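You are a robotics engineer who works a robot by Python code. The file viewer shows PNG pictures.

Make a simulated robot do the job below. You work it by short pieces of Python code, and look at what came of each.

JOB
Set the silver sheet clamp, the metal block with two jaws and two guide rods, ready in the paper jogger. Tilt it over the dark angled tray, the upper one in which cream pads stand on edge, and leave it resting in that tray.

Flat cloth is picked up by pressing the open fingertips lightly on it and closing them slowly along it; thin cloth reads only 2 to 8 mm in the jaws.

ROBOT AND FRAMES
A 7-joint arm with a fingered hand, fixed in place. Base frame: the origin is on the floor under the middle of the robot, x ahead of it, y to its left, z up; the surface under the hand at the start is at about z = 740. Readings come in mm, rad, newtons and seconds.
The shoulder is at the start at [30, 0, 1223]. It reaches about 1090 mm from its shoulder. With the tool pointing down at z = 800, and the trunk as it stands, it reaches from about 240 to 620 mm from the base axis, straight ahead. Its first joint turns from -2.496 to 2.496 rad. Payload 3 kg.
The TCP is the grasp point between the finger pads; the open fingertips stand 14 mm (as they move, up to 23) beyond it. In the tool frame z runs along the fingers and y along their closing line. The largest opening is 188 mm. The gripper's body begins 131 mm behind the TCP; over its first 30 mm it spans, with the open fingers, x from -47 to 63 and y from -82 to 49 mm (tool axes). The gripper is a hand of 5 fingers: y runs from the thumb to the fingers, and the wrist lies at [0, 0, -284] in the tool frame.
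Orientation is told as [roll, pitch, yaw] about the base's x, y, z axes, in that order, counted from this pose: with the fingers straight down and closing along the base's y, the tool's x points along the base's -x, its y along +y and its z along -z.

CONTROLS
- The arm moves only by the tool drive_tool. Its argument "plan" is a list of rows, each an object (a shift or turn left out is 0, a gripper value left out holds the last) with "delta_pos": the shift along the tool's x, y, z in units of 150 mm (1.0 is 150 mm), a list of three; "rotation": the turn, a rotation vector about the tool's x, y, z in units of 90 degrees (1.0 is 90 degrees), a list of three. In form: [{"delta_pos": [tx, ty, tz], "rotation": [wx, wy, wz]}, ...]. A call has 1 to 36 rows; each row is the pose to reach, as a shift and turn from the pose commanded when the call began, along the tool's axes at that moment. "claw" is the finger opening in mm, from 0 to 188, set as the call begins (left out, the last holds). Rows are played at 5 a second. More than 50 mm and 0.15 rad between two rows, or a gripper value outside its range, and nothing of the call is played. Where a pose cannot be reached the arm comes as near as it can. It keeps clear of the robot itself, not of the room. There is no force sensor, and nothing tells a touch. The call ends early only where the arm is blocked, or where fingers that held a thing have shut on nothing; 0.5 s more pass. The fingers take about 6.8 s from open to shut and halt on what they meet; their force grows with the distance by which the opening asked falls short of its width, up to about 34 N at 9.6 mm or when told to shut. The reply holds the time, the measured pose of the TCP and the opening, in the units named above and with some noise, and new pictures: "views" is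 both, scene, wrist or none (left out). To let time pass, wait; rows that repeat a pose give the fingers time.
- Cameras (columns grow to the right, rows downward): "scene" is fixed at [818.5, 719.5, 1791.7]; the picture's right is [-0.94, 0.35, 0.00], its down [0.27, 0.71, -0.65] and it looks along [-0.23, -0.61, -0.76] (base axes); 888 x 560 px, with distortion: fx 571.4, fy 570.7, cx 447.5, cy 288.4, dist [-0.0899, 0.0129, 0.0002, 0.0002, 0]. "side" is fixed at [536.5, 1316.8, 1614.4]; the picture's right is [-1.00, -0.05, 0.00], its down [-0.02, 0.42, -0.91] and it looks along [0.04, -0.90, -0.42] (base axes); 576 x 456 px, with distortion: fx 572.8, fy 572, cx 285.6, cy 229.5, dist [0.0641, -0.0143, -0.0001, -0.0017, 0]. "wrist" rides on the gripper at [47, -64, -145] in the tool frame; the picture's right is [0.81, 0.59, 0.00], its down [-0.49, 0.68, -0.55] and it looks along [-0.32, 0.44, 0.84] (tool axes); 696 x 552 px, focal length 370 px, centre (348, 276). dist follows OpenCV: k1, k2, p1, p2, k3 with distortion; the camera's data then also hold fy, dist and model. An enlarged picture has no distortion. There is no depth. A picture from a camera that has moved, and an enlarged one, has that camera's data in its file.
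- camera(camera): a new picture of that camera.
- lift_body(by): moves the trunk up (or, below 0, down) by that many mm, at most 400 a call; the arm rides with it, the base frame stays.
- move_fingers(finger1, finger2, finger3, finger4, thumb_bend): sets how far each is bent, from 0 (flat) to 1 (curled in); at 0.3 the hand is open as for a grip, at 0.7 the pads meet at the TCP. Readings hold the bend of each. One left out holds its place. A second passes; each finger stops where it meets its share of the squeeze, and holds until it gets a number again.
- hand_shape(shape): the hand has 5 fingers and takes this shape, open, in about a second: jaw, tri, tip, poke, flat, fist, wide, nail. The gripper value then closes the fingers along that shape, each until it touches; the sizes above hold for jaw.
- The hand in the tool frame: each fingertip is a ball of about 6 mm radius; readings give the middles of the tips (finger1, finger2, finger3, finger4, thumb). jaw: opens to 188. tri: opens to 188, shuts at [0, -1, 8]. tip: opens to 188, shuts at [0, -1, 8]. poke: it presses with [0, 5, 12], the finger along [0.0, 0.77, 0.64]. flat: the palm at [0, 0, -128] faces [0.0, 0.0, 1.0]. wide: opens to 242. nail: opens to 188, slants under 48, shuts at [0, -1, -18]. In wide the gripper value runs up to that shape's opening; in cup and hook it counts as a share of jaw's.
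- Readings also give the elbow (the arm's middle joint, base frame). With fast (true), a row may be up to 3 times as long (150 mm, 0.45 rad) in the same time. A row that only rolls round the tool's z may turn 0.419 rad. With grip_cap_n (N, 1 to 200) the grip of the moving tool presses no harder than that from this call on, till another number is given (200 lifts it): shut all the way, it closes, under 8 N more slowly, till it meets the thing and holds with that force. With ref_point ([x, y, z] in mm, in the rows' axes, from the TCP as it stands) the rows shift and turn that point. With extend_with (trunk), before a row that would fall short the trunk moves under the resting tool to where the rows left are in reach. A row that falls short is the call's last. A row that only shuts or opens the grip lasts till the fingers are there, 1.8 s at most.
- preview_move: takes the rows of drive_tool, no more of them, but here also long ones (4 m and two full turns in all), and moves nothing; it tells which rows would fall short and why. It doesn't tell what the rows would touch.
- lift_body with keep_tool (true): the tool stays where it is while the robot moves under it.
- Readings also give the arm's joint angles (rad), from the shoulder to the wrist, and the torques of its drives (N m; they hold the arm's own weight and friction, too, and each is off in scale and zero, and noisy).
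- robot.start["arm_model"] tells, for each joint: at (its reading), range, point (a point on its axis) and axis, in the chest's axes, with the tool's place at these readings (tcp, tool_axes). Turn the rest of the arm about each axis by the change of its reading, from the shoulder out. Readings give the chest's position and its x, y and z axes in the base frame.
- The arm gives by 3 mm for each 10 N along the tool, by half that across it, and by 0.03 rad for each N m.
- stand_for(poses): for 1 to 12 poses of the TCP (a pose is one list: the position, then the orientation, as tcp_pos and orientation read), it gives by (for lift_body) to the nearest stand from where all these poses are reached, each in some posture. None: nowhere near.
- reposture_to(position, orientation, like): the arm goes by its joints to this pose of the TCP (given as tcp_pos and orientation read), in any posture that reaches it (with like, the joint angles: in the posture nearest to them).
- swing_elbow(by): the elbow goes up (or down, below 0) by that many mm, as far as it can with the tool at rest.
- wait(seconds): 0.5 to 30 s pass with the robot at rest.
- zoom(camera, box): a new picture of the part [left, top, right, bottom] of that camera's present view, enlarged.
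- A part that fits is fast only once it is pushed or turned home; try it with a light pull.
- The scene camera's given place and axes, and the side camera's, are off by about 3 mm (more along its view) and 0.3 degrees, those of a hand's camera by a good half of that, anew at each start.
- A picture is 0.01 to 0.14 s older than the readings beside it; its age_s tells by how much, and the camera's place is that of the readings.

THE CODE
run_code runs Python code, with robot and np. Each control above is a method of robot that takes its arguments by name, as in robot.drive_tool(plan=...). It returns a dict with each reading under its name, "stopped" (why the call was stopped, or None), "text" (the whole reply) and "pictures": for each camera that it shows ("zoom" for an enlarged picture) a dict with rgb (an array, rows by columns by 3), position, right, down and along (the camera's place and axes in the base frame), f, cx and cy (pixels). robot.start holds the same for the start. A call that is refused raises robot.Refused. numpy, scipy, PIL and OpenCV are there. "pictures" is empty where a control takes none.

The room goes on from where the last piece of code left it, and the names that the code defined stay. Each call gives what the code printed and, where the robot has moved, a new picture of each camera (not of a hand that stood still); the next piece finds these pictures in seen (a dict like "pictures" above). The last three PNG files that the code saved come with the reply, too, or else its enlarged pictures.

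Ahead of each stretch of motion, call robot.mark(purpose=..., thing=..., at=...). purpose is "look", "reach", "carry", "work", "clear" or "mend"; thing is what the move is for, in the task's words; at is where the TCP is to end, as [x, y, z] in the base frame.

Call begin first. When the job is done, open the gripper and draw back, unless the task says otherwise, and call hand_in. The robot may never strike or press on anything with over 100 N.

Request:
begin()

```text
The code runs in /workdir/runs/start0.
clock: 0.0
tcp_pos: [526.5, 177.0, 1356.1]
orientation: [0.0, 0.0, -0.001]
gripper_width: 187.8
shape: jaw
bend: [0.3, 0.3, 0.3, 0.3, 0.3]
fingertips: [[94.8, -31.5, 8.9], [58.9, 81.4, 7.6], [-59.1, 81.4, 7.8], [-95.0, -31.3, 8.4], [0.0, -99.7, 7.8]]
joint angles: [-0.11, 0.269, -0.126, 0.066, 0.195, 0.682, -1.187]
joint torques: [0.1, -9.22, 1.87, -2.04, -0.02, 0.0, 0.09]
elbow: [340.3, 101.8, 1645.3]
trunk travel left (down, up): [-331.0, 159.0]
chest position: [0.1, -1.3, 1308.2]
chest axes: [[1.0, 0.0, 0.0], [0.0, 1.0, 0.0], [0.0, 0.0, 1.0]]
at 0 s; pictures: scene, wrist, side
```

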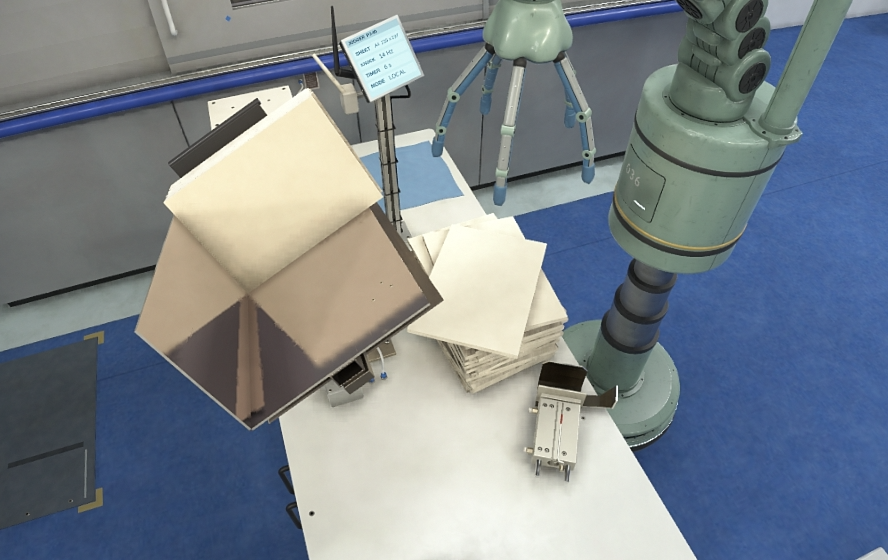

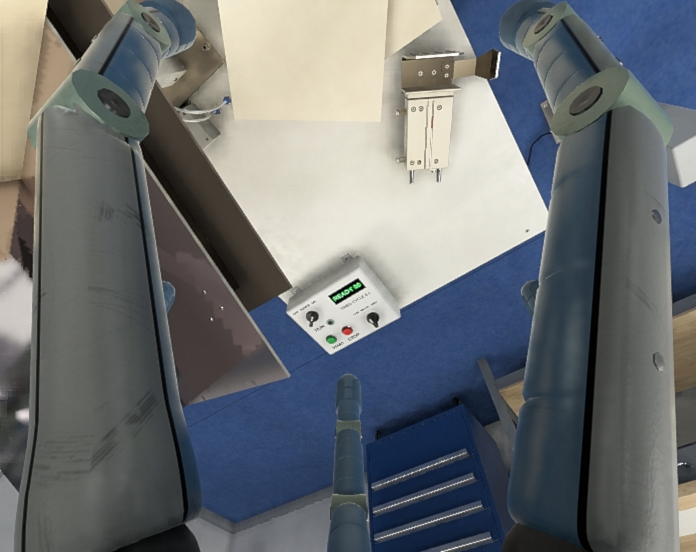

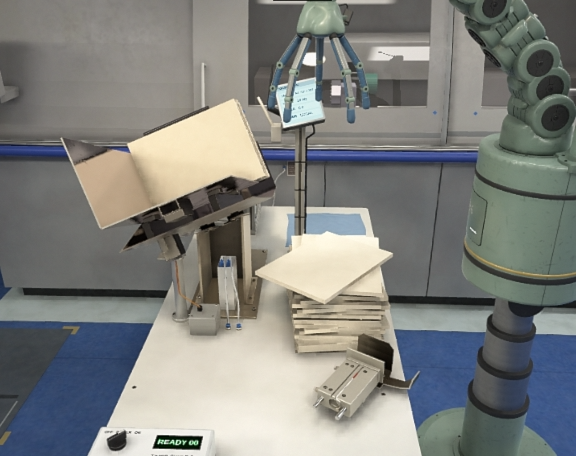

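```python
from PIL import Image
import json
print(robot.start.keys())
print(robot.start['arm_model'])
for k,v in robot.start['pictures'].items():
    print(k,{a:b for a,b in v.items() if a!='rgb'})
Z={}
def zoom(cam,box,name):
    r=robot.zoom(camera=cam,box=box)
    p=r['pictures']['zoom']
    Z[name]=p
    Image.fromarray(p['rgb']).save(name+'.png')
    print(name,p['rgb'].shape,{a:b for a,b in p.items() if a!='rgb'})
    return p
zoom('scene',[490,345,650,495],'sc_clamp')
zoom('side',[300,320,430,435],'sd_clamp')
zoom('wrist',[370,35,530,195],'wr_clamp')
```

```text
dict_keys(['stopped', 'text', 'clock', 'tcp_pos', 'orientation', 'gripper_width', 'shape', 'bend', 'fingertips', 'joint angles', 'joint torques', 'elbow', 'trunk travel left (down, up)', 'chest position', 'chest axes', 'pictures', 'arm_model'])
{'at': [-0.10908, 0.26896, -0.12636, 0.06597, 0.19583, 0.68225, -1.18647], 'range': [[-2.46091, 2.46091], [-0.41888, 0.64577], [-0.62832, 0.62832], [-0.29671, 0.64577], [-2.86234, 2.86234], [-0.68068, 0.68068], [-3.00197, 3.00197]], 'point': [[30.0, 0.0, -85.0], [76.9, 5.1, 110.5], [162.7, 22.2, 194.0], [339.8, 102.1, 338.0], [389.7, 122.3, 365.7], [526.6, 177.7, 332.2], [526.6, 177.7, 272.2]], 'axis': [[0.0, 0.0, -1.0], [-0.3267, 2.9822, 0.0], [1.3755, 0.1507, -1.444], [-1.1396, 3.7713, -0.6919], [0.8239, 0.3331, 0.4585], [-1.1242, 2.7814, -0.0003], [0.0004, 0.0, -1.0]], 'slides': [False, False, False, False, False, False, False], 'tcp': [526.7, 177.7, 48.3], 'tool_axes': [[-1.0, 0.0003, -0.0004], [0.0003, 1.0, 0.0], [0.0004, 0.0, -1.0]]}
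scene {'position': array([ 818.5,  719.5, 1791.7]), 'right': array([-0.9369,  0.3495,  0.    ]), 'down': array([ 0.2653,  0.7111, -0.6511]), 'along': array([-0.2276, -0.61  , -0.759 ]), 'f': 571.4, 'cx': 447.5, 'cy': 288.4, 'fy': 570.7, 'dist': array([-0.0899,  0.0129,  0.0002,  0.0002,  0.    ]), 'model': 'radial', 'age_s': 0.113}
wrist {'position': array([ 479.2,  114.2, 1500.6]), 'right': array([-8.083e-01,  5.889e-01, -1.000e-04]), 'down': array([0.4939, 0.678 , 0.5445]), 'along': array([ 0.3208,  0.44  , -0.8388]), 'f': 369.7, 'cx': 348.0, 'cy': 276.0, 'age_s': 0.03}
side {'position': array([ 536.5, 1316.8, 1614.4]), 'right': array([-0.9989, -0.0479,  0.    ]), 'down': array([-0.0203,  0.4233, -0.9058]), 'along': array([ 0.0434, -0.9047, -0.4238]), 'f': 572.8, 'cx': 285.6, 'cy': 229.5, 'fy': 572.0, 'dist': array([ 0.0641, -0.0143, -0.0001, -0.0017,  0.    ]), 'model': 'radial', 'age_s': 0.059}
sc_clamp (562, 888, 3) {'position': array([ 818.5,  719.5, 1791.7]), 'right': array([-0.9369,  0.3495,  0.    ]), 'down': array([ 0.2653,  0.7111, -0.6511]), 'along': array([-0.2276, -0.61  , -0.759 ]), 'f': 2073.8, 'cx': -9.3, 'cy': -206.0, 'age_s': 0.113}
sd_clamp (454, 576, 3) {'position': array([ 536.5, 1316.8, 1614.4]), 'right': array([-0.9989, -0.0479,  0.    ]), 'down': array([-0.0203,  0.4233, -0.9058]), 'along': array([ 0.0434, -0.9047, -0.4238]), 'f': 2282.8, 'cx': -27.5, 'cy': -359.7, 'age_s': 0.059}
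wr_clamp (552, 696, 3) {'position': array([ 479.2,  114.2, 1500.6]), 'right': array([-8.083e-01,  5.889e-01, -1.000e-04]), 'down': array([0.4939, 0.678 , 0.5445]), 'along': array([ 0.3208,  0.44  , -0.8388]), 'f': 1275.5, 'cx': -3.9, 'cy': 831.5, 'age_s': 0.03}
at 0 s; pictures: sc_clamp.png, sd_clamp.png, wr_clamp.png
```

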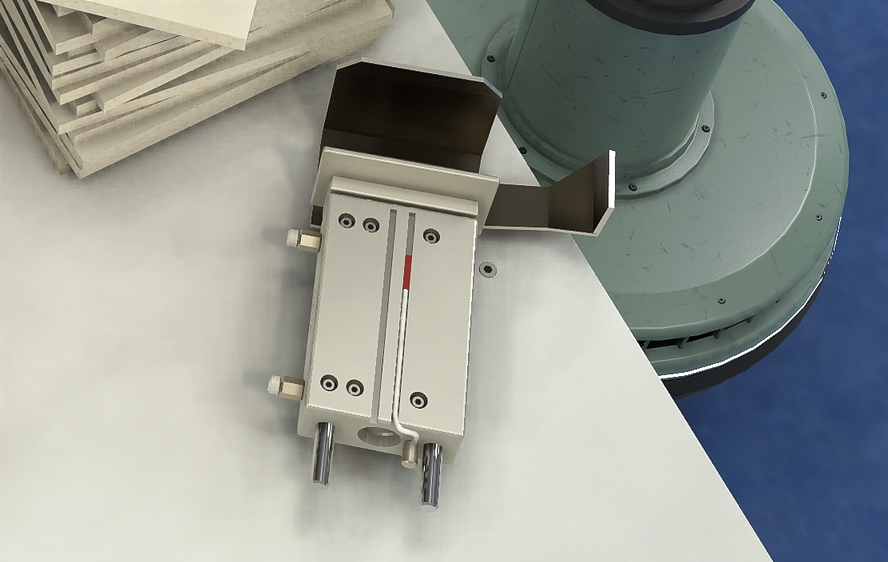

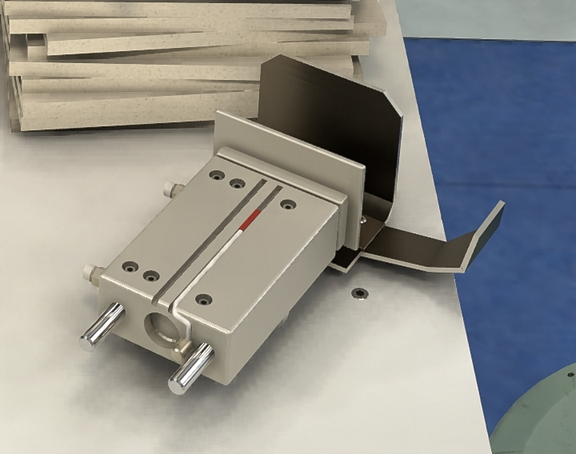

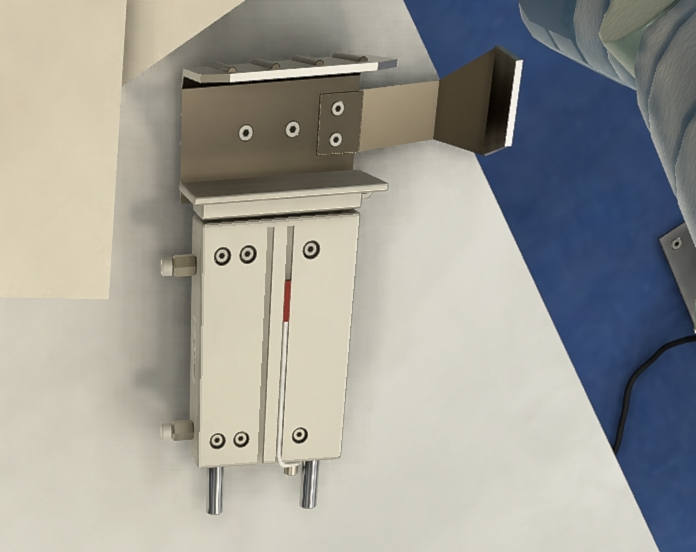

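```python
zoom('scene',[110,70,470,450],'sc_tray')
zoom('side',[40,80,300,290],'sd_tray')
zoom('wrist',[0,0,348,440],'wr_tray')
```

```text
sc_tray (562, 888, 3) {'position': array([ 818.5,  719.5, 1791.7]), 'right': array([-0.9369,  0.3495,  0.    ]), 'down': array([ 0.2653,  0.7111, -0.6511]), 'along': array([-0.2276, -0.61  , -0.759 ]), 'f': 808.1, 'cx': 678.0, 'cy': 324.0, 'age_s': 0.113}
sd_tray (454, 576, 3) {'position': array([ 536.5, 1316.8, 1614.4]), 'right': array([-0.9989, -0.0479,  0.    ]), 'down': array([-0.0203,  0.4233, -0.9058]), 'along': array([ 0.0434, -0.9047, -0.4238]), 'f': 1241.8, 'cx': 534.9, 'cy': 323.0, 'age_s': 0.059}
wr_tray (552, 696, 3) {'position': array([ 479.2,  114.2, 1500.6]), 'right': array([-8.083e-01,  5.889e-01, -1.000e-04]), 'down': array([0.4939, 0.678 , 0.5445]), 'along': array([ 0.3208,  0.44  , -0.8388]), 'f': 463.8, 'cx': 436.6, 'cy': 346.3, 'age_s': 0.03}
at 0 s; pictures: sc_tray.png, sd_tray.png, wr_tray.png
```

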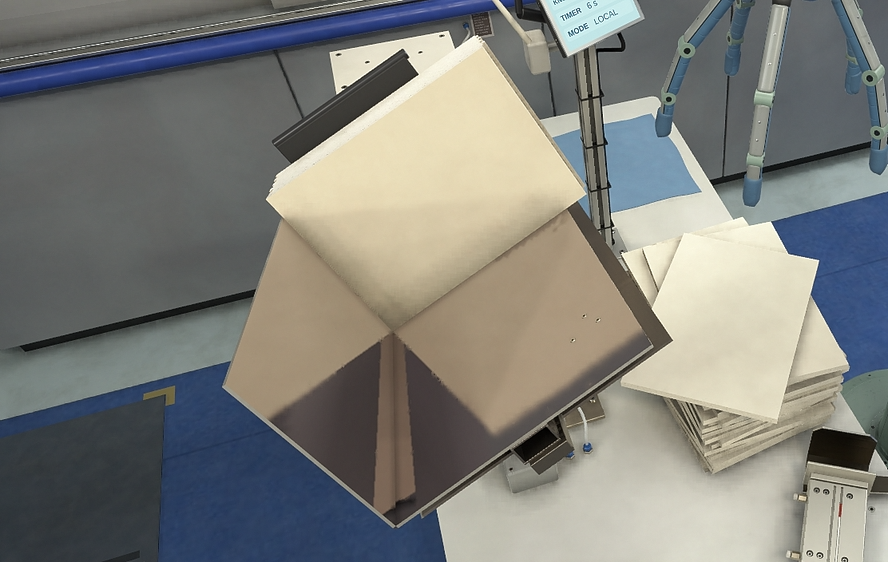

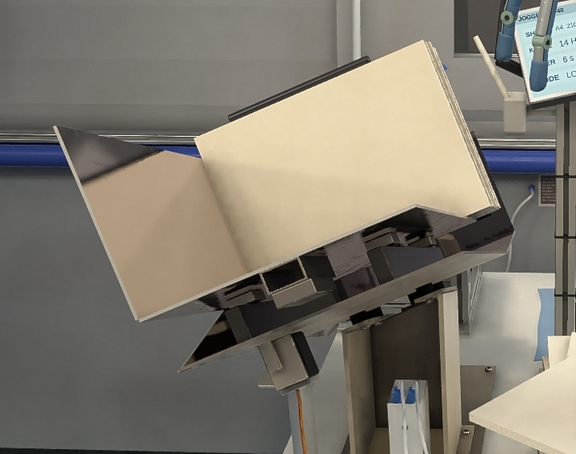

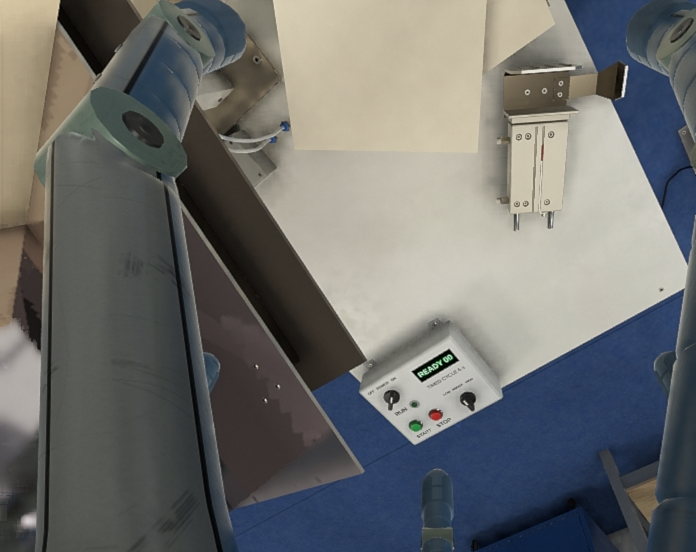

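```python
def ray(p,u,v):
    d=np.array(p['along'])+np.array(p['right'])*(u-p['cx'])/p['f']+np.array(p['down'])*(v-p['cy'])/p.get('fy',p['f'])
    return np.array(p['position'],float),d/np.linalg.norm(d)
def tri(*obs):
    A=np.zeros((3,3));b=np.zeros(3);R=[]
    for n,u,v in obs:
        o,d=ray(Z[n],u,v);M=np.eye(3)-np.outer(d,d);A+=M;b+=M@o;R.append((o,M))
    x=np.linalg.solve(A,b)
    return x,[round(float(np.linalg.norm(M@(x-o))),1) for o,M in R]
def proj(p,X):
    X=np.atleast_2d(X)-p['position']
    z=X@p['along'];x=X@p['right']/z;y=X@p['down']/z
    if 'dist' in p:
        k1,k2,p1,p2,k3=p['dist'];r2=x*x+y*y;s=1+k1*r2+k2*r2*r2+k3*r2**3
        x,y=x*s+2*p1*x*y+p2*(r2+2*x*x),y*s+p1*(r2+2*y*y)+2*p2*x*y
    return np.c_[p['cx']+p['f']*x,p['cy']+p.get('fy',p['f'])*y]
def onplane(n,u,v,P0,N):
    o,d=ray(Z[n],u,v);N=np.array(N,float);return o+d*((np.array(P0)-o)@N)/(d@N)
np.set_printoptions(precision=3,suppress=True,linewidth=150)
T={}
T['wall_top_front']=tri(('sc_tray',223,387),('sd_tray',54,127))
T['wall_bot_front']=tri(('sc_tray',396,527),('sd_tray',138,321))
T['floor_front_right']=tri(('sc_tray',653,346),('sd_tray',416,205),('wr_tray',363,472))
T['pad_top_left']=tri(('sc_tray',266,199),('sd_tray',195,138))
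T['pad_top_right']=tri(('sc_tray',477,37),('sd_tray',422,41))
T['pad_bot_right']=tri(('sc_tray',585,194),('sd_tray',494,208))
for k,v in T.items():print(k,v)
zoom('scene',[120,170,320,440],'sc_t1')
zoom('scene',[290,170,460,400],'sc_t2')
zoom('side',[50,115,190,265],'sd_t1')
```

```text
wall_top_front (array([1011.822,  269.169, 1305.837]), [1.1, 1.1])
wall_bot_front (array([ 935.393,  334.401, 1148.616]), [1.3, 1.3])
floor_front_right (array([ 687.348,  303.823, 1252.554]), [2.0, 2.1, 0.8])
pad_top_left (array([1012.931, -109.734, 1183.24 ]), [1.5, 1.5])
pad_top_right (array([ 739.401, -173.188, 1291.674]), [5.6, 5.6])
pad_bot_right (array([ 651.005,  -71.874, 1113.961]), [0.8, 0.8])
sc_t1 (562, 888, 3) {'position': array([ 818.5,  719.5, 1791.7]), 'right': array([-0.937,  0.349,  0.   ]), 'down': array([ 0.265,  0.711, -0.651]), 'along': array([-0.228, -0.61 , -0.759]), 'f': 1146.2, 'cx': 913.4, 'cy': 246.2, 'age_s': 0.113}
sc_t2 (562, 888, 3) {'position': array([ 818.5,  719.5, 1791.7]), 'right': array([-0.937,  0.349,  0.   ]), 'down': array([ 0.265,  0.711, -0.651]), 'along': array([-0.228, -0.61 , -0.759]), 'f': 1380.4, 'cx': 621.1, 'cy': 289.4, 'age_s': 0.113}
sd_t1 (454, 576, 3) {'position': array([ 536.5, 1316.8, 1614.4]), 'right': array([-0.999, -0.048,  0.   ]), 'down': array([-0.02 ,  0.423, -0.906]), 'along': array([ 0.043, -0.905, -0.424]), 'f': 1739.9, 'cx': 785.7, 'cy': 346.5, 'age_s': 0.059}
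at 0 s; pictures: sc_t1.png, sc_t2.png, sd_t1.png
```

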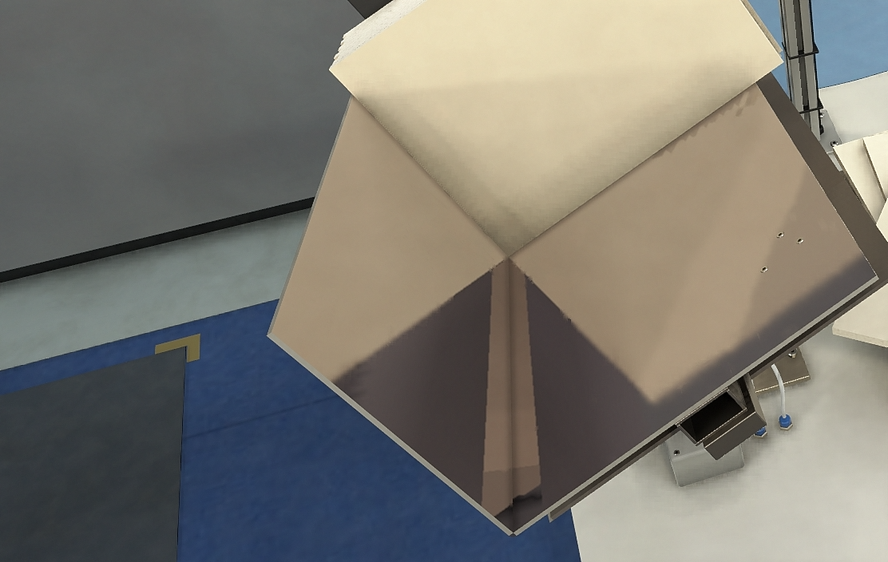

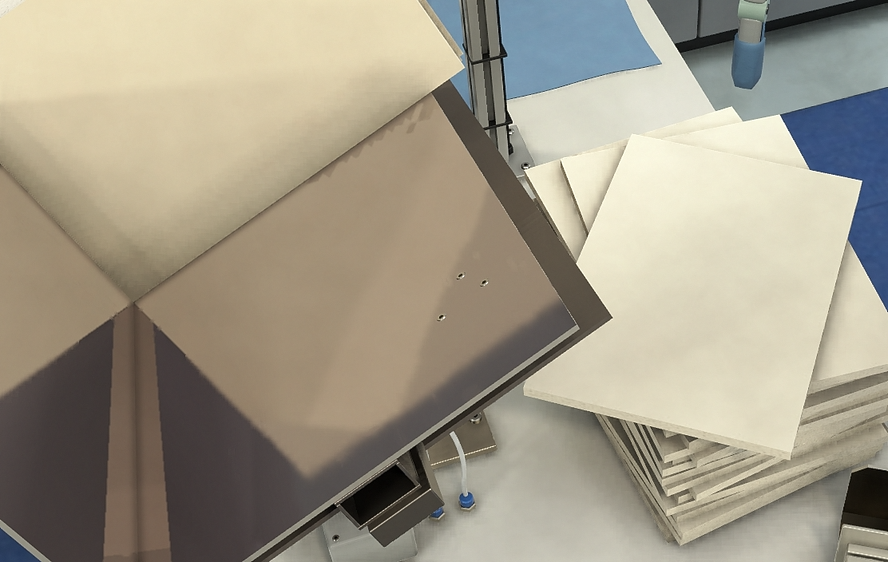

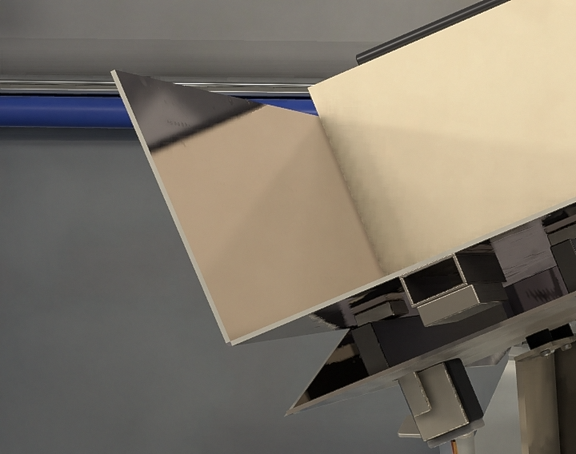

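```python
zoom('scene',[515,355,630,425],'sc_c1')
zoom('scene',[505,415,610,490],'sc_c2')
zoom('side',[308,330,424,426],'sd_c1')
C={}
C['screw_a']=tri(('sc_clamp',346,220),('sd_clamp',217,175),('wr_clamp',222,256))
C['screw_b']=tri(('sc_clamp',371,225),('sd_clamp',237,183),('wr_clamp',248,254))
C['screw_c']=tri(('sc_clamp',431,236),('sd_clamp',288,204),('wr_clamp',311,249))
C['screw_d']=tri(('sc_clamp',329,382),('sd_clamp',130,267),('wr_clamp',217,440))
C['screw_e']=tri(('sc_clamp',355,387),('sd_clamp',151,276),('wr_clamp',241,438))
C['screw_f']=tri(('sc_clamp',418,400),('sd_clamp',204,300),('wr_clamp',300,435))
C['table_screw']=tri(('sc_clamp',487,269),('sd_clamp',360,293))
C['rod1']=tri(('sc_clamp',321,482),('sd_clamp',87,343),('wr_clamp',214,513))
C['rod2']=tri(('sc_clamp',430,504),('sd_clamp',176,386),('wr_clamp',308,507))
C['tab_top_far']=tri(('sc_clamp',612,151),('sd_clamp',502,202),('wr_clamp',520,61))
C['tab_top_near']=tri(('sc_clamp',612,208),('sd_clamp',474,236),('wr_clamp',509,146))
C['tab_bend_near']=tri(('sc_clamp',597,236),('sd_clamp',464,271),('wr_clamp',484,155))
C['jaw_top_l']=tri(('sc_clamp',362,58),('sd_clamp',279,55),('wr_clamp',229,72))
C['jaw_top_r']=tri(('sc_clamp',484,79),('sd_clamp',386,93),('wr_clamp',378,62))
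C['mjaw_top_l']=tri(('sc_clamp',324,148),('sd_clamp',217,111),('wr_clamp',194,199))
C['mjaw_top_r']=tri(('sc_clamp',499,179),('sd_clamp',364,167),('wr_clamp',387,186))
for k,v in C.items():print(k,v)
```

```text
sc_c1 (562, 888, 3) {'position': array([ 818.5,  719.5, 1791.7]), 'right': array([-0.937,  0.349,  0.   ]), 'down': array([ 0.265,  0.711, -0.651]), 'along': array([-0.228, -0.61 , -0.759]), 'f': 4317.8, 'cx': -511.2, 'cy': -495.8, 'age_s': 0.113}
sc_c2 (562, 888, 3) {'position': array([ 818.5,  719.5, 1791.7]), 'right': array([-0.937,  0.349,  0.   ]), 'down': array([ 0.265,  0.711, -0.651]), 'along': array([-0.228, -0.61 , -0.759]), 'f': 4109.7, 'cx': -359.3, 'cy': -916.5, 'age_s': 0.113}
sd_c1 (454, 576, 3) {'position': array([ 536.5, 1316.8, 1614.4]), 'right': array([-0.999, -0.048,  0.   ]), 'down': array([-0.02 ,  0.423, -0.906]), 'along': array([ 0.043, -0.905, -0.424]), 'f': 2732.1, 'cx': -94.1, 'cy': -477.8, 'age_s': 0.059}
screw_a (array([448.075, 269.416, 794.362]), [2.3, 1.3, 1.7])
screw_b (array([437.003, 276.557, 794.568]), [2.3, 1.2, 1.6])
screw_c (array([409.837, 293.493, 794.405]), [2.2, 1.0, 1.6])
screw_d (array([498.097, 348.898, 793.889]), [2.3, 1.2, 1.6])
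screw_e (array([486.947, 355.799, 793.979]), [2.3, 1.2, 1.6])
screw_f (array([459.924, 373.317, 794.062]), [2.0, 1.0, 1.5])
table_screw (array([365.595, 297.824, 736.653]), [1.3, 1.3])
rod1 (array([520.918, 389.603, 777.772]), [2.8, 1.5, 2.3])
rod2 (array([475.231, 418.676, 777.724]), [2.9, 1.5, 2.1])
tab_top_far (array([289.178, 280.16 , 789.803]), [2.5, 1.2, 1.6])
tab_top_near (array([308.67 , 310.803, 790.369]), [2.7, 1.6, 1.3])
tab_bend_near (array([313.88 , 313.525, 767.779]), [2.6, 0.6, 2.6])
jaw_top_l (array([408.054, 197.669, 827.261]), [3.5, 2.6, 1.2])
jaw_top_r (array([351.221, 233.649, 828.088]), [2.7, 1.5, 1.7])
mjaw_top_l (array([446.897, 235.027, 813.392]), [2.8, 1.7, 1.6])
mjaw_top_r (array([368.45 , 285.077, 815.017]), [2.6, 1.2, 1.9])
at 0 s; pictures: sc_c1.png, sc_c2.png, sd_c1.png
```

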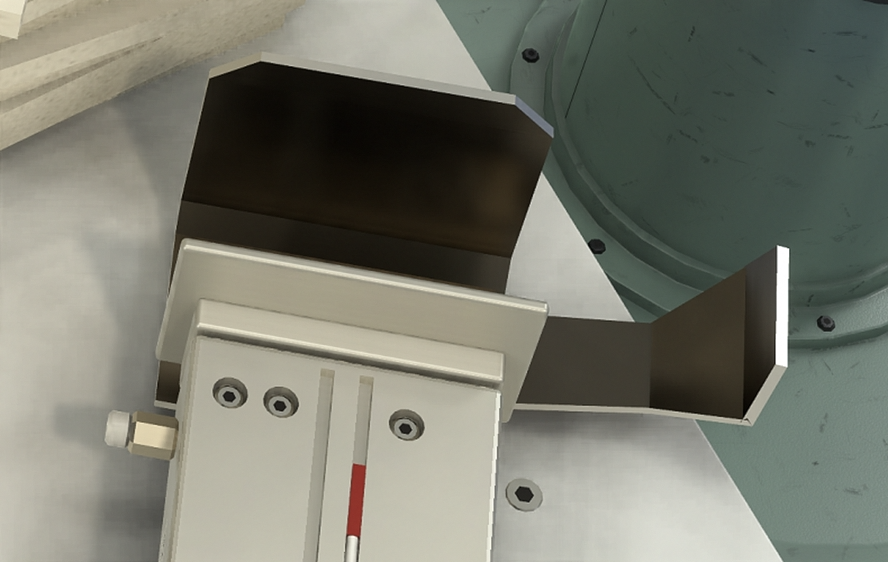

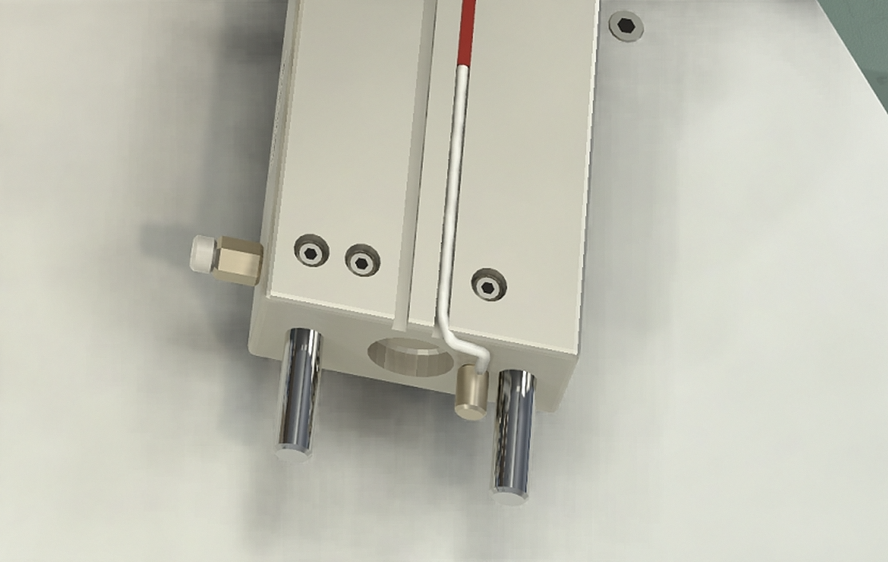

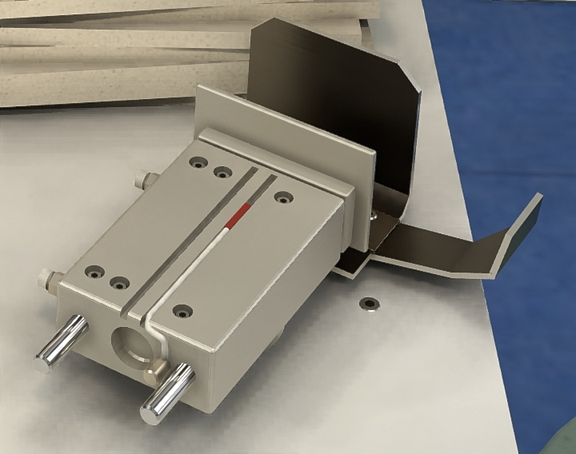

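```python
Lx=(C['screw_d'][0]-C['screw_a'][0])+(C['screw_f'][0]-C['screw_c'][0]);Lx[2]=0;Lx/=np.linalg.norm(Lx)
Wx=np.cross(Lx,[0,0,1.]);print(Lx,Wx)
C['top_rl']=tri(('sc_c2',269,296),('sd_c1',60,283),('wr_clamp',199,466))
C['top_rr']=tri(('sc_c2',578,354),('sd_c1',213,351),('wr_clamp',341,457))
C['top_fl']=tri(('sc_c1',197,336),('sd_c1',196,141),('wr_clamp',203,224))
C['top_fr']=tri(('sc_c1',499,391),('sd_c1',343,200),('wr_clamp',359,212))
C['bot_rl']=tri(('sc_c2',249,353),('sd_c1',58,340))
C['bot_rr']=tri(('sc_c2',555,412),('sd_c1',209,414))
C['fit1']=tri(('sc_c1',106,428),('sd_c1',137,179),('wr_clamp',162,267))
C['fit2']=tri(('sc_c2',192,253),('sd_c1',40,277),('wr_clamp',162,431))
C['tab_b_near']=tri(('sc_c1',648,408),('sd_c1',451,272),('wr_clamp',435,139))
C['tab_b_far']=tri(('sc_c1',652,323),('sd_c1',472,242),('wr_clamp',439,81))
C['jaw_l']=tri(('sc_c1',209,77),('sd_c1',251,31))
C['jaw_r']=tri(('sc_c1',553,138),('sd_c1',419,92))
O=np.mean([C[k][0] for k in ['top_rl','top_rr','top_fl','top_fr']],0);print(O)
Rc=np.c_[Wx,Lx,[0,0,1.]]
for k,v in C.items():print(k,(v[0]-O)@Rc,v[1])
S={}
S['top1']=tri(('sc_t2',524,387),('wr_tray',296,149))
S['top2']=tri(('sc_t2',792,452),('wr_tray',478,152))
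print(S)
zoom('side',[240,215,420,365],'sd_stack')
zoom('side',[330,365,400,425],'sd_under')
zoom('wrist',[385,45,505,190],'wr_c1')
```

```text
[0.532 0.847 0.   ] [ 0.847 -0.532  0.   ]
[447.842 324.415 793.218]
screw_a [ 29.461 -46.443   1.144] [2.3, 1.3, 1.7]
screw_b [ 16.286 -46.289   1.35 ] [2.3, 1.2, 1.6]
screw_c [-15.727 -46.403   1.187] [2.2, 1.0, 1.6]
screw_d [29.524 47.469  0.671] [2.3, 1.2, 1.6]
screw_e [16.411 47.38   0.761] [2.3, 1.2, 1.6]
screw_f [-15.79   47.834   0.844] [2.0, 1.0, 1.5]
table_screw [-55.491 -66.276 -56.565] [1.3, 1.3]
rod1 [ 27.188  94.077 -15.446] [2.8, 1.5, 2.3]
rod2 [-26.964  94.384 -15.494] [2.9, 1.5, 2.1]
tab_top_far [-110.795 -121.891   -3.415] [2.5, 1.2, 1.6]
tab_top_near [-110.594  -85.574   -2.85 ] [2.7, 1.6, 1.3]
tab_bend_near [-107.632  -80.498  -25.439] [2.6, 0.6, 2.6]
jaw_top_l [  33.75  -128.485   34.043] [3.5, 2.6, 1.2]
jaw_top_r [ -33.515 -128.261   34.87 ] [2.7, 1.5, 1.7]
mjaw_top_l [ 46.76  -76.188  20.174] [2.8, 1.7, 1.6]
mjaw_top_r [-46.291 -75.549  21.799] [2.6, 1.2, 1.9]
top_rl [38.862 61.648 -0.302] [2.2, 1.0, 1.7]
top_rr [-39.126  61.833   0.892] [2.2, 1.1, 1.3]
top_fl [ 39.141 -61.77   -0.507] [2.5, 1.4, 1.7]
top_fr [-38.877 -61.711  -0.083] [2.3, 1.1, 1.5]
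bot_rl [ 38.884  61.353 -33.976] [0.7, 0.7]
bot_rr [-39.895  61.972 -34.087] [1.6, 1.6]
fit1 [ 58.294 -40.065 -17.696] [2.3, 1.4, 1.4]
fit2 [ 58.353  45.933 -17.388] [2.0, 1.3, 1.0]
tab_b_near [-84.355 -87.965 -38.759] [1.8, 0.9, 1.3]
tab_b_far [ -83.789 -113.896  -38.818] [2.6, 1.2, 1.6]
jaw_l [  44.951 -128.06    21.572] [2.1, 2.1]
jaw_r [ -45.855 -125.868   24.62 ] [1.6, 1.6]
{'top1': (array([666.601,  99.834, 937.591]), [0.3, 0.3]), 'top2': (array([500.156, 224.969, 936.941]), [1.2, 1.2])}
sd_stack (454, 576, 3) {'position': array([ 536.5, 1316.8, 1614.4]), 'right': array([-0.999, -0.048,  0.   ]), 'down': array([-0.02 ,  0.423, -0.906]), 'along': array([ 0.043, -0.905, -0.424]), 'f': 1739.0, 'cx': 153.5, 'cy': 43.9, 'age_s': 0.059}
sd_under (454, 576, 3) {'position': array([ 536.5, 1316.8, 1614.4]), 'right': array([-0.999, -0.048,  0.   ]), 'down': array([-0.02 ,  0.423, -0.906]), 'along': array([ 0.043, -0.905, -0.424]), 'f': 4383.9, 'cx': -317.4, 'cy': -1033.4, 'age_s': 0.059}
wr_c1 (552, 696, 3) {'position': array([ 479.2,  114.2, 1500.6]), 'right': array([-0.808,  0.589, -0.   ]), 'down': array([0.494, 0.678, 0.544]), 'along': array([ 0.321,  0.44 , -0.839]), 'f': 1407.4, 'cx': -21.3, 'cy': 879.4, 'age_s': 0.03}
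at 0 s; pictures: sd_stack.png, sd_under.png, wr_c1.png
```

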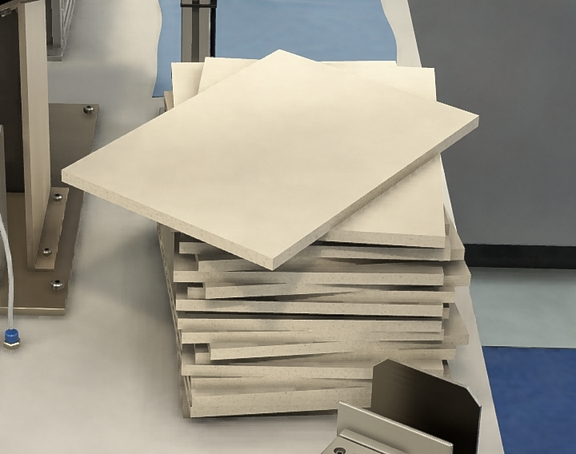

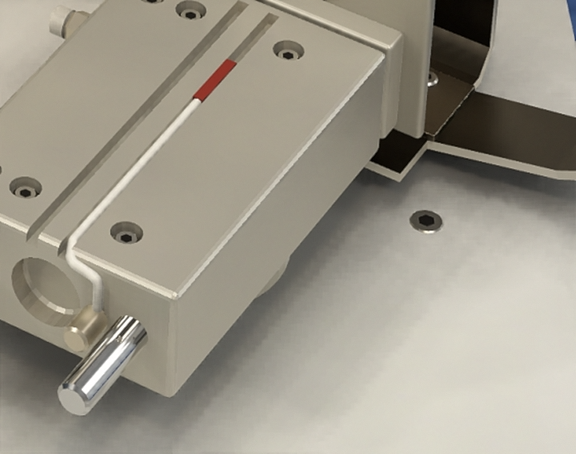

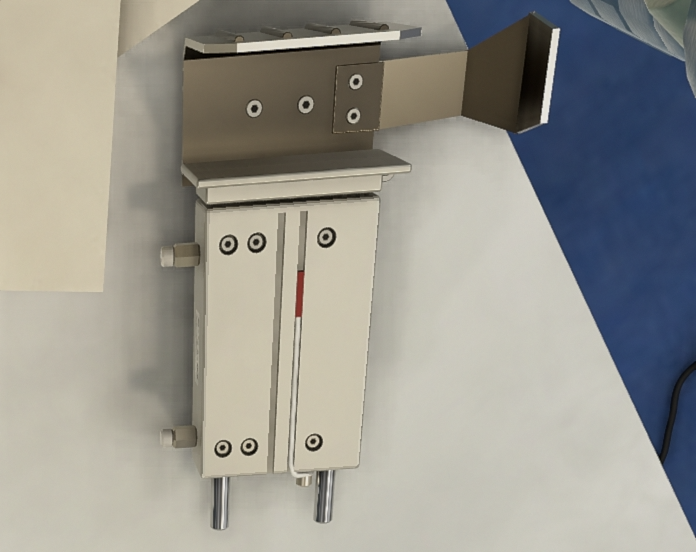

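```python
from scipy.spatial.transform import Rotation as Rot, Slerp
from scipy.optimize import least_squares
def unit(v):v=np.array(v,float);return v/np.linalg.norm(v)
for uv in [(256,297),(275,282),(288,262)]:
    print('flange',(onplane('sd_under',*uv,[0,0,738],[0,0,1])-O)@Rc)
print('plate corner',(onplane('sd_under',401,177,O+[0,0,-39],[0,0,1])-O)@Rc)
S['botL']=tri(('sc_t2',682,545),('sd_stack',191,417))
S['topR']=tri(('sc_t2',861,181),('sd_stack',479,115))
S['topF']=tri(('sc_t2',792,452),('sd_stack',273,260))
S['topB']=tri(('sc_t2',632,134),('sd_stack',281,50))
for k,v in S.items():print(k,v,(v[0]-O)@Rc)
# tray inner corners
wt=tri(('sc_t1',272,334),('sd_t1',115,70));wb=tri(('sc_t1',513,529),('sd_t1',230,340));fr=tri(('sc_t1',875,274),('sd_tray',416,205),('wr_tray',360,473))
print(wt,wb,fr)
a=unit(fr[0]-wb[0]);n=unit(wt[0]-wb[0]);print(a@n,np.linalg.norm(fr[0]-wb[0]),np.linalg.norm(wt[0]-wb[0]))
# joint fit of an orthogonal tray
def trayres(p):
    R=Rot.from_rotvec(p[3:6]).as_matrix()@R0;a,n,b=R.T;P=p[:3];wa,hn,db=p[6:9]
    r=[]
    def add(X,obs):
        for nm,u,v in obs:
            o,d=ray(Z[nm],u,v);r.extend(np.cross(d,X-o))
    add(P+hn*n,[('sc_t1',272,334),('sd_t1',115,70)])
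    add(P,[('sc_t1',513,529),('sd_t1',230,340)])
    add(P+wa*a,[('sc_t1',875,274),('sd_tray',416,205),('wr_tray',360,473)])
    add(P-db*b,[('sc_t1',509,258)])
    add(P-db*b+hn*n,[('sc_t1',354,97),('sd_t1',320,117)])
    add(P-p[9]*b+wa*a,[('sc_t1',756,85)])
    return np.array(r)
n=unit(n-a*(a@n));R0=np.c_[a,n,np.cross(a,n)]
s=least_squares(trayres,np.r_[wb[0],0,0,0,270,185,396,396]);print(s.x,np.abs(s.fun).max())
ta,tn,tb=(Rot.from_rotvec(s.x[3:6]).as_matrix()@R0).T;K=s.x[:3]-s.x[8]*tb
print('a',ta,'b',tb,'n',tn,'K',K)
Rt=np.c_[tb,ta,tn]
for k,v in T.items():print(k,(v[0]-K)@Rt)
AM=robot.start['arm_model'];q0=np.array(AM['at']);QR=np.array(AM['range']);chest0=np.array(robot.start['chest position'])
def fk(q,lift=0,pts=False):
    R=np.eye(3);t=np.zeros(3);P=[]
    for i in range(7):
        p=np.array(AM['point'][i]);P.append(R@p+t+chest0+[0,0,lift])
        Ri=Rot.from_rotvec(np.array(AM['axis'][i])*(q[i]-q0[i])).as_matrix()
        t=t+R@(p-Ri@p);R=R@Ri
    X=R@np.array(AM['tcp'])+t+chest0+[0,0,lift];RR=R@np.array(AM['tool_axes']).T
    return (X,RR,np.array(P)) if pts else (X,RR)
print(fk(q0,0,True));print(fk(np.zeros(7),0,True))
Rdown=np.diag([-1.,1,-1])
def rpy(R):return Rot.from_matrix(R@Rdown.T).as_euler('xyz')
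def R_of(o):return Rot.from_euler('xyz',o).as_matrix()@Rdown
```

```text
flange [-29.916  -5.987 -55.218]
flange [-31.466 -14.59  -55.218]
flange [-30.628 -24.141 -55.218]
plate corner [-48.63  -58.013 -39.   ]
top1 (array([666.601,  99.834, 937.591]), [0.3, 0.3]) [304.716 -73.757 144.373]
top2 (array([500.156, 224.969, 936.941]), [1.2, 1.2]) [ 97.207 -56.366 143.722]
botL (array([559.245, 170.239, 746.008]), [2.1, 2.1]) [176.357 -71.267 -47.21 ]
topR (array([320.599, -14.841, 931.094]), [1.9, 1.9]) [  72.772 -354.95   137.876]
topF (array([498.941, 222.826, 930.002]), [2.5, 2.5]) [ 97.318 -58.827 136.784]
topB (array([ 486.627, -145.501,  927.13 ]), [2.0, 2.0]) [ 282.868 -377.241  133.912]
(array([1009.202,  270.246, 1307.398]), [1.0, 1.0]) (array([ 935.267,  332.043, 1150.227]), [1.8, 1.8]) (array([ 688.269,  302.044, 1253.145]), [2.5, 3.0, 1.8])
-0.004675544483578271 269.2586151907752 184.35855941355115
[ 935.076  335.346 1151.465    0.02    -0.003    0.01   269.084  184.837  387.833  380.363] 3.2096616246510052
a [-0.917 -0.128  0.377] b [0.022 0.929 0.371] n [ 0.398 -0.348  0.849] K [ 926.439  -24.78  1007.766]
wall_top_front [385.291  -3.68  184.607]
wall_bot_front [385.907  -1.244  -1.963]
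floor_front_right [390.501 269.391  -1.748]
pad_top_left [-11.942  -2.25  212.935]
pad_top_right [-36.777 297.68  218.28 ]
pad_bot_right [-10.515 298.73   -3.01 ]
(array([ 526.8,  176.4, 1356.5]), array([[-1.,  0.,  0.],
       [ 0.,  1.,  0.],
       [-0.,  0., -1.]]), array([[  30.1,   -1.3, 1223.2],
       [  77. ,    3.8, 1418.7],
       [ 162.8,   20.9, 1502.2],
       [ 339.9,  100.8, 1646.2],
       [ 389.8,  121. , 1673.9],
       [ 526.7,  176.4, 1640.4],
       [ 526.7,  176.4, 1580.4]]))
(array([ 198.494,    6.358, 2240.416]), array([[-0., -1., -0.],
       [ 1., -0., -0.],
       [ 0., -0.,  1.]]), array([[  30.1  ,   -1.3  , 1223.2  ],
       [  77.276,   -1.336, 1418.7  ],
       [  77.265,    6.319, 1539.397],
       [ 101.074,    6.285, 1780.057],
       [ 101.115,    6.322, 1840.599],
       [ 198.564,    6.382, 1956.516],
       [ 198.567,    6.387, 2016.516]]))
at 0 s; pictures: none, as the robot has not moved
```

```python
def ik(X,R,lift,qi,w=1e-3):
    def res(q):
        x,r=fk(q,lift)
        return np.r_[x-X,300*Rot.from_matrix(r@R.T).as_rotvec(),w*(q-qi)]
    s=least_squares(res,np.clip(qi,QR[:,0]+1e-4,QR[:,1]-1e-4),bounds=(QR[:,0],QR[:,1]))
    return s.x,np.linalg.norm(s.fun[:6])
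def graspR(th,sg):
    th=np.radians(th);z=np.array([0,-np.sin(th),-np.cos(th)]);y=np.array([sg,0,0.]);return np.c_[np.cross(y,z),y,z]
Op=K+Rt@np.array([108,134,55.])
for sg in (1,-1):
  for th in (0,10,15,20,25,30,35):
    G=graspR(th,sg);g=np.array([0,-8,-18.])-16*G[:,2]
    Xp,Rp=O+Rc@g,Rc@G;Xq,Rq=Op+Rt@g,Rt@G
    q,e=ik(Xq,Rq,150,np.array([0,.45,0,0,0,.45,-1.5*sg]))
    r1=robot.stand_for(poses=[list(Xp)+list(rpy(Rp))]);r2=robot.stand_for(poses=[list(Xq)+list(rpy(Rq))])
    print(sg,th,Xq,q,round(e,1),'| pick',r1['text'][:80].replace('\n',' '),'| place',r2['text'][:80].replace('\n',' '))
```

```text
1 0 [ 834.355   40.86  1140.283] [ 0.109  0.574  0.007 -0.104  0.322  0.579 -1.594] 240.5 | pick by: 0.0 | place by: None
1 10 [ 831.709   40.588 1141.124] [ 0.114  0.578  0.006 -0.104  0.331  0.547 -1.589] 204.1 | pick by: 0.0 | place by: None
1 15 [ 830.339   40.518 1141.382] [ 0.116  0.581  0.006 -0.104  0.335  0.531 -1.588] 186.1 | pick by: -100.0 | place by: None
1 20 [ 828.951   40.493 1141.527] [ 0.118  0.584  0.006 -0.104  0.34   0.513 -1.588] 168.4 | pick by: -100.0 | place by: None
1 25 [ 827.556   40.513 1141.56 ] [ 0.119  0.587  0.005 -0.104  0.344  0.495 -1.588] 150.9 | pick by: None | place by: None
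1 30 [ 826.164   40.579 1141.48 ] [ 0.12   0.592  0.005 -0.104  0.349  0.477 -1.589] 133.9 | pick by: None | place by: None
1 35 [ 824.786   40.688 1141.287] [ 0.121  0.596  0.004 -0.104  0.354  0.457 -1.591] 117.3 | pick by: None | place by: None
-1 0 [ 834.355   40.86  1140.283] [ 0.109  0.574  0.007 -0.104  0.322  0.579  1.548] 240.6 | pick by: 0.0 | place by: None
-1 10 [ 831.709   40.588 1141.124] [ 0.114  0.578  0.006 -0.104  0.331  0.547  1.552] 204.1 | pick by: 0.0 | place by: None
-1 15 [ 830.339   40.518 1141.382] [ 0.116  0.581  0.006 -0.104  0.335  0.531  1.554] 186.1 | pick by: -100.0 | place by: None
-1 20 [ 828.951   40.493 1141.527] [ 0.118  0.584  0.006 -0.104  0.34   0.513  1.554] 168.4 | pick by: -100.0 | place by: None
-1 25 [ 827.556   40.513 1141.56 ] [ 0.119  0.587  0.005 -0.104  0.344  0.495  1.554] 150.9 | pick by: None | place by: None
-1 30 [ 826.164   40.579 1141.48 ] [ 0.12   0.592  0.005 -0.104  0.349  0.477  1.553] 133.9 | pick by: None | place by: None
-1 35 [ 824.786   40.688 1141.287] [ 0.121  0.596  0.004 -0.104  0.354  0.457  1.551] 117.3 | pick by: None | place by: None
at 0 s; pictures: scene, wrist, side
```

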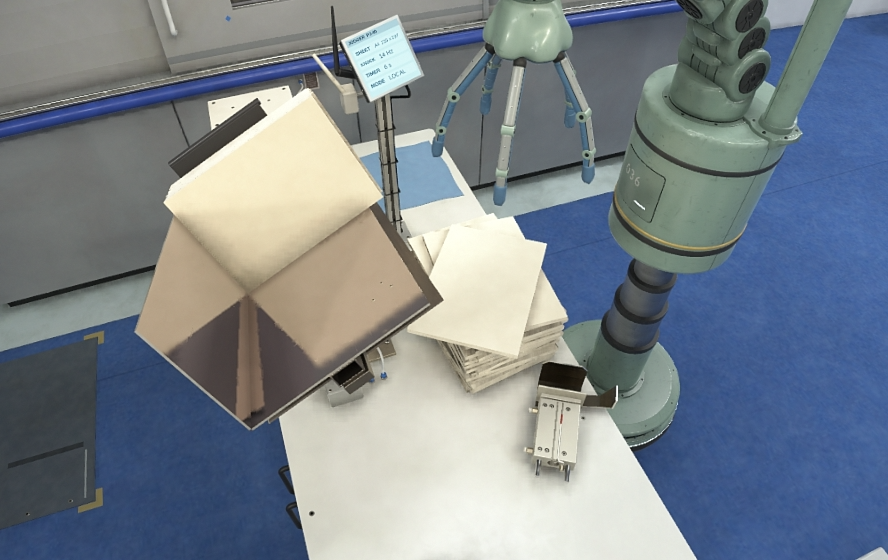

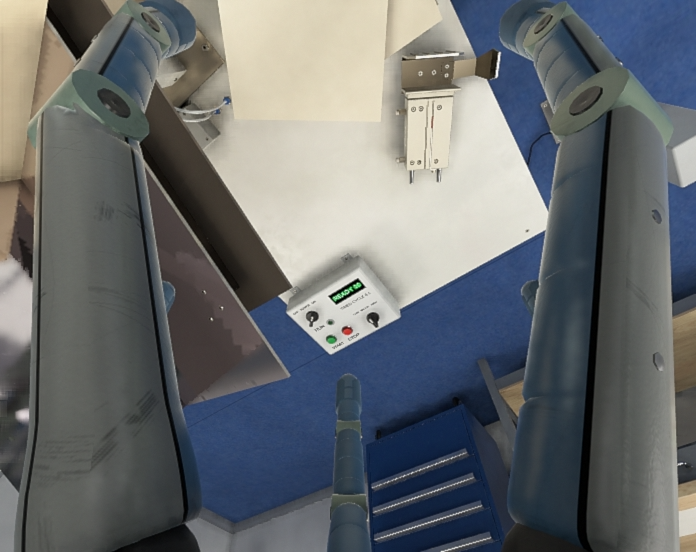

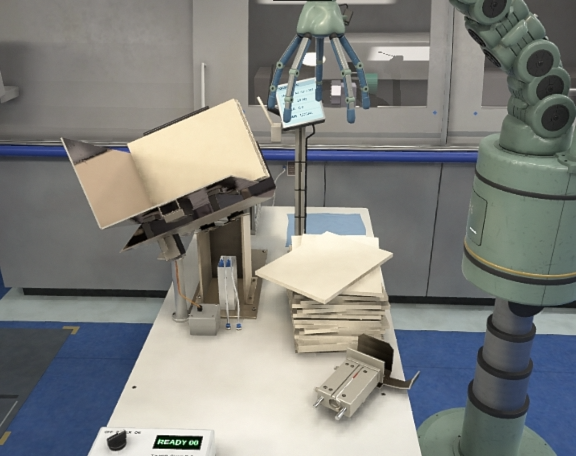

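```python
zoom('side',[255,0,385,130],'sd_hand')
zoom('scene',[410,0,620,220],'sc_hand')
# true reach of the wrist, by the robot's own test
for tilt in (10,20,30,45):
    R=Rot.from_euler('y',-tilt,degrees=True).as_matrix()@R_of([0,0,np.pi/2])
    lo,hi=580,700
    for i in range(7):
        m=(lo+hi)/2;X=np.array([m,0,0])+284*R[:,2];X[2]=1170
        r=robot.stand_for(poses=[list(X)+list(rpy(R))])
        if r['by'] is None:hi=m
        else:lo=m;by=r['by']
    print(tilt,lo,by)
```

```text
sd_hand (454, 576, 3) {'position': array([ 536.5, 1316.8, 1614.4]), 'right': array([-0.999, -0.048,  0.   ]), 'down': array([-0.02 ,  0.423, -0.906]), 'along': array([ 0.043, -0.905, -0.424]), 'f': 2030.3, 'cx': 166.4, 'cy': 806.5, 'age_s': 0.059}
sc_hand (562, 888, 3) {'position': array([ 818.5,  719.5, 1791.7]), 'right': array([-0.937,  0.349,  0.   ]), 'down': array([ 0.265,  0.711, -0.651]), 'along': array([-0.228, -0.61 , -0.759]), 'f': 1399.2, 'cx': 272.9, 'cy': 730.1, 'age_s': 0.113}
10 676.5625 100.0
20 684.0625 100.0
30 691.5625 100.0
45 699.0625 100.0
at 0 s; pictures: scene, wrist, side, sd_hand.png, sc_hand.png
```

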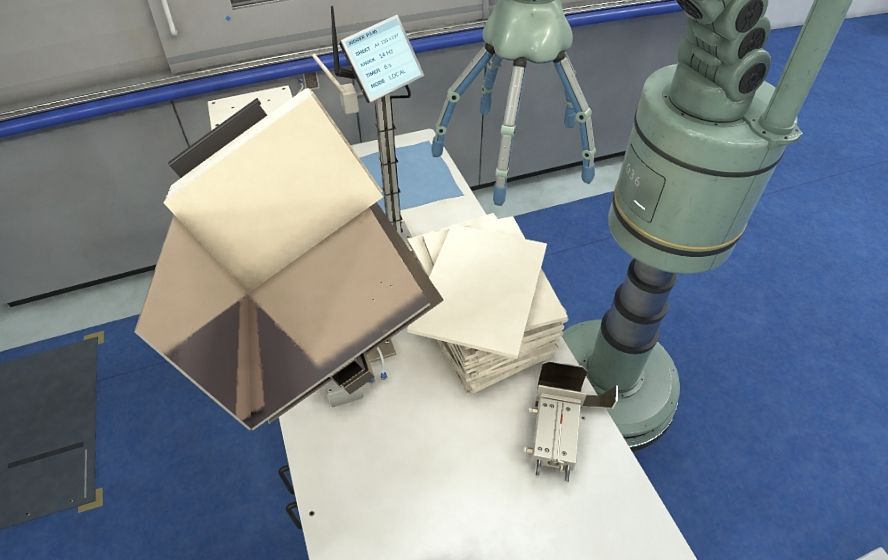

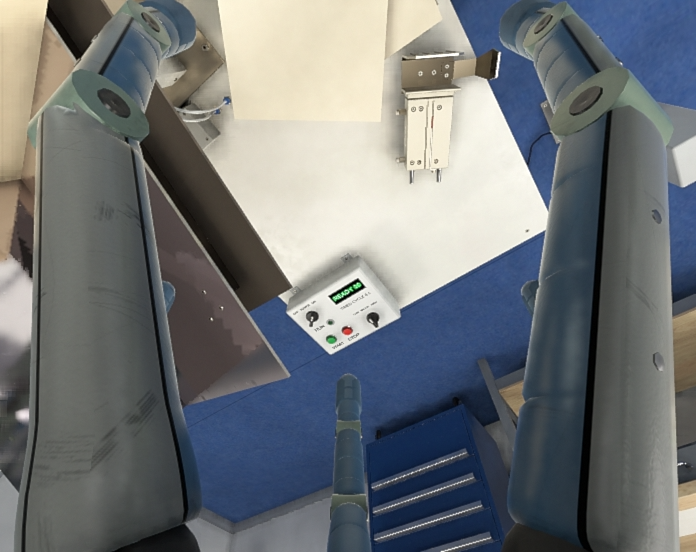

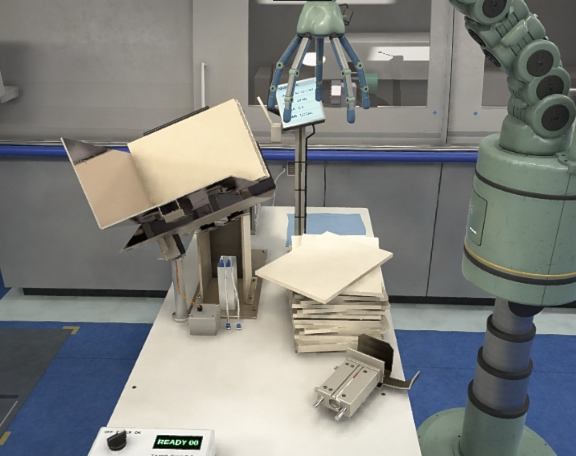

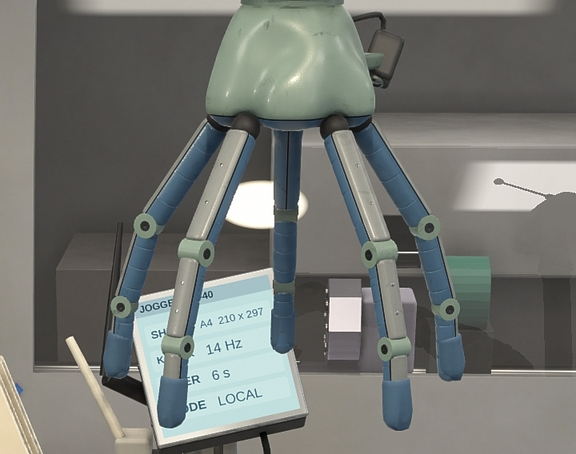

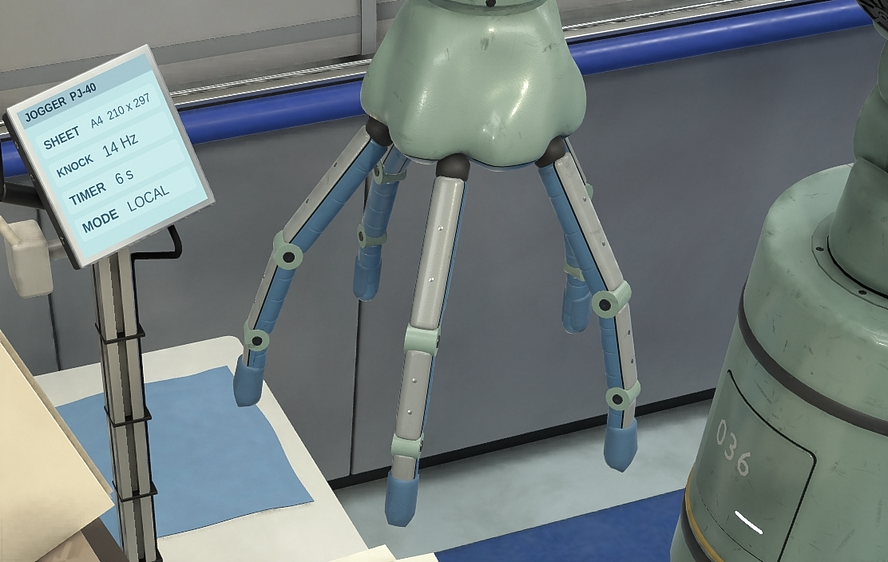

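```python
X0=np.array(robot.start['tcp_pos']);R00=R_of(robot.start['orientation'])
FD=[unit([95,-31,0]),unit([59,81,0]),unit([-59,81,0]),unit([-95,-31,0]),unit([0,-1,0])]
for i,pts in ((3,[(219,119),(145,226),(121,306),(116,368)]),(0,[(361,120),(429,227),(449,307),(451,369)])):
    d=R00@FD[i];N=np.cross(d,[0,0,1]);N*=np.sign(N[1])
    for j,uv in enumerate(pts):
        P=onplane('sd_hand',*uv,X0+N*(7 if j in(1,2) else 0),N)-X0
        print(i,j,round(P@d,1),round(-P[2],1))
```

```text
3 0 38.7 -129.8
3 1 79.2 -72.2
3 2 94.1 -27.1
3 3 100.4 10.3
0 0 41.9 -129.6
0 1 81.7 -72.7
0 2 96.4 -28.2
0 3 102.8 8.8
at 0 s; pictures: none, as the robot has not moved
```

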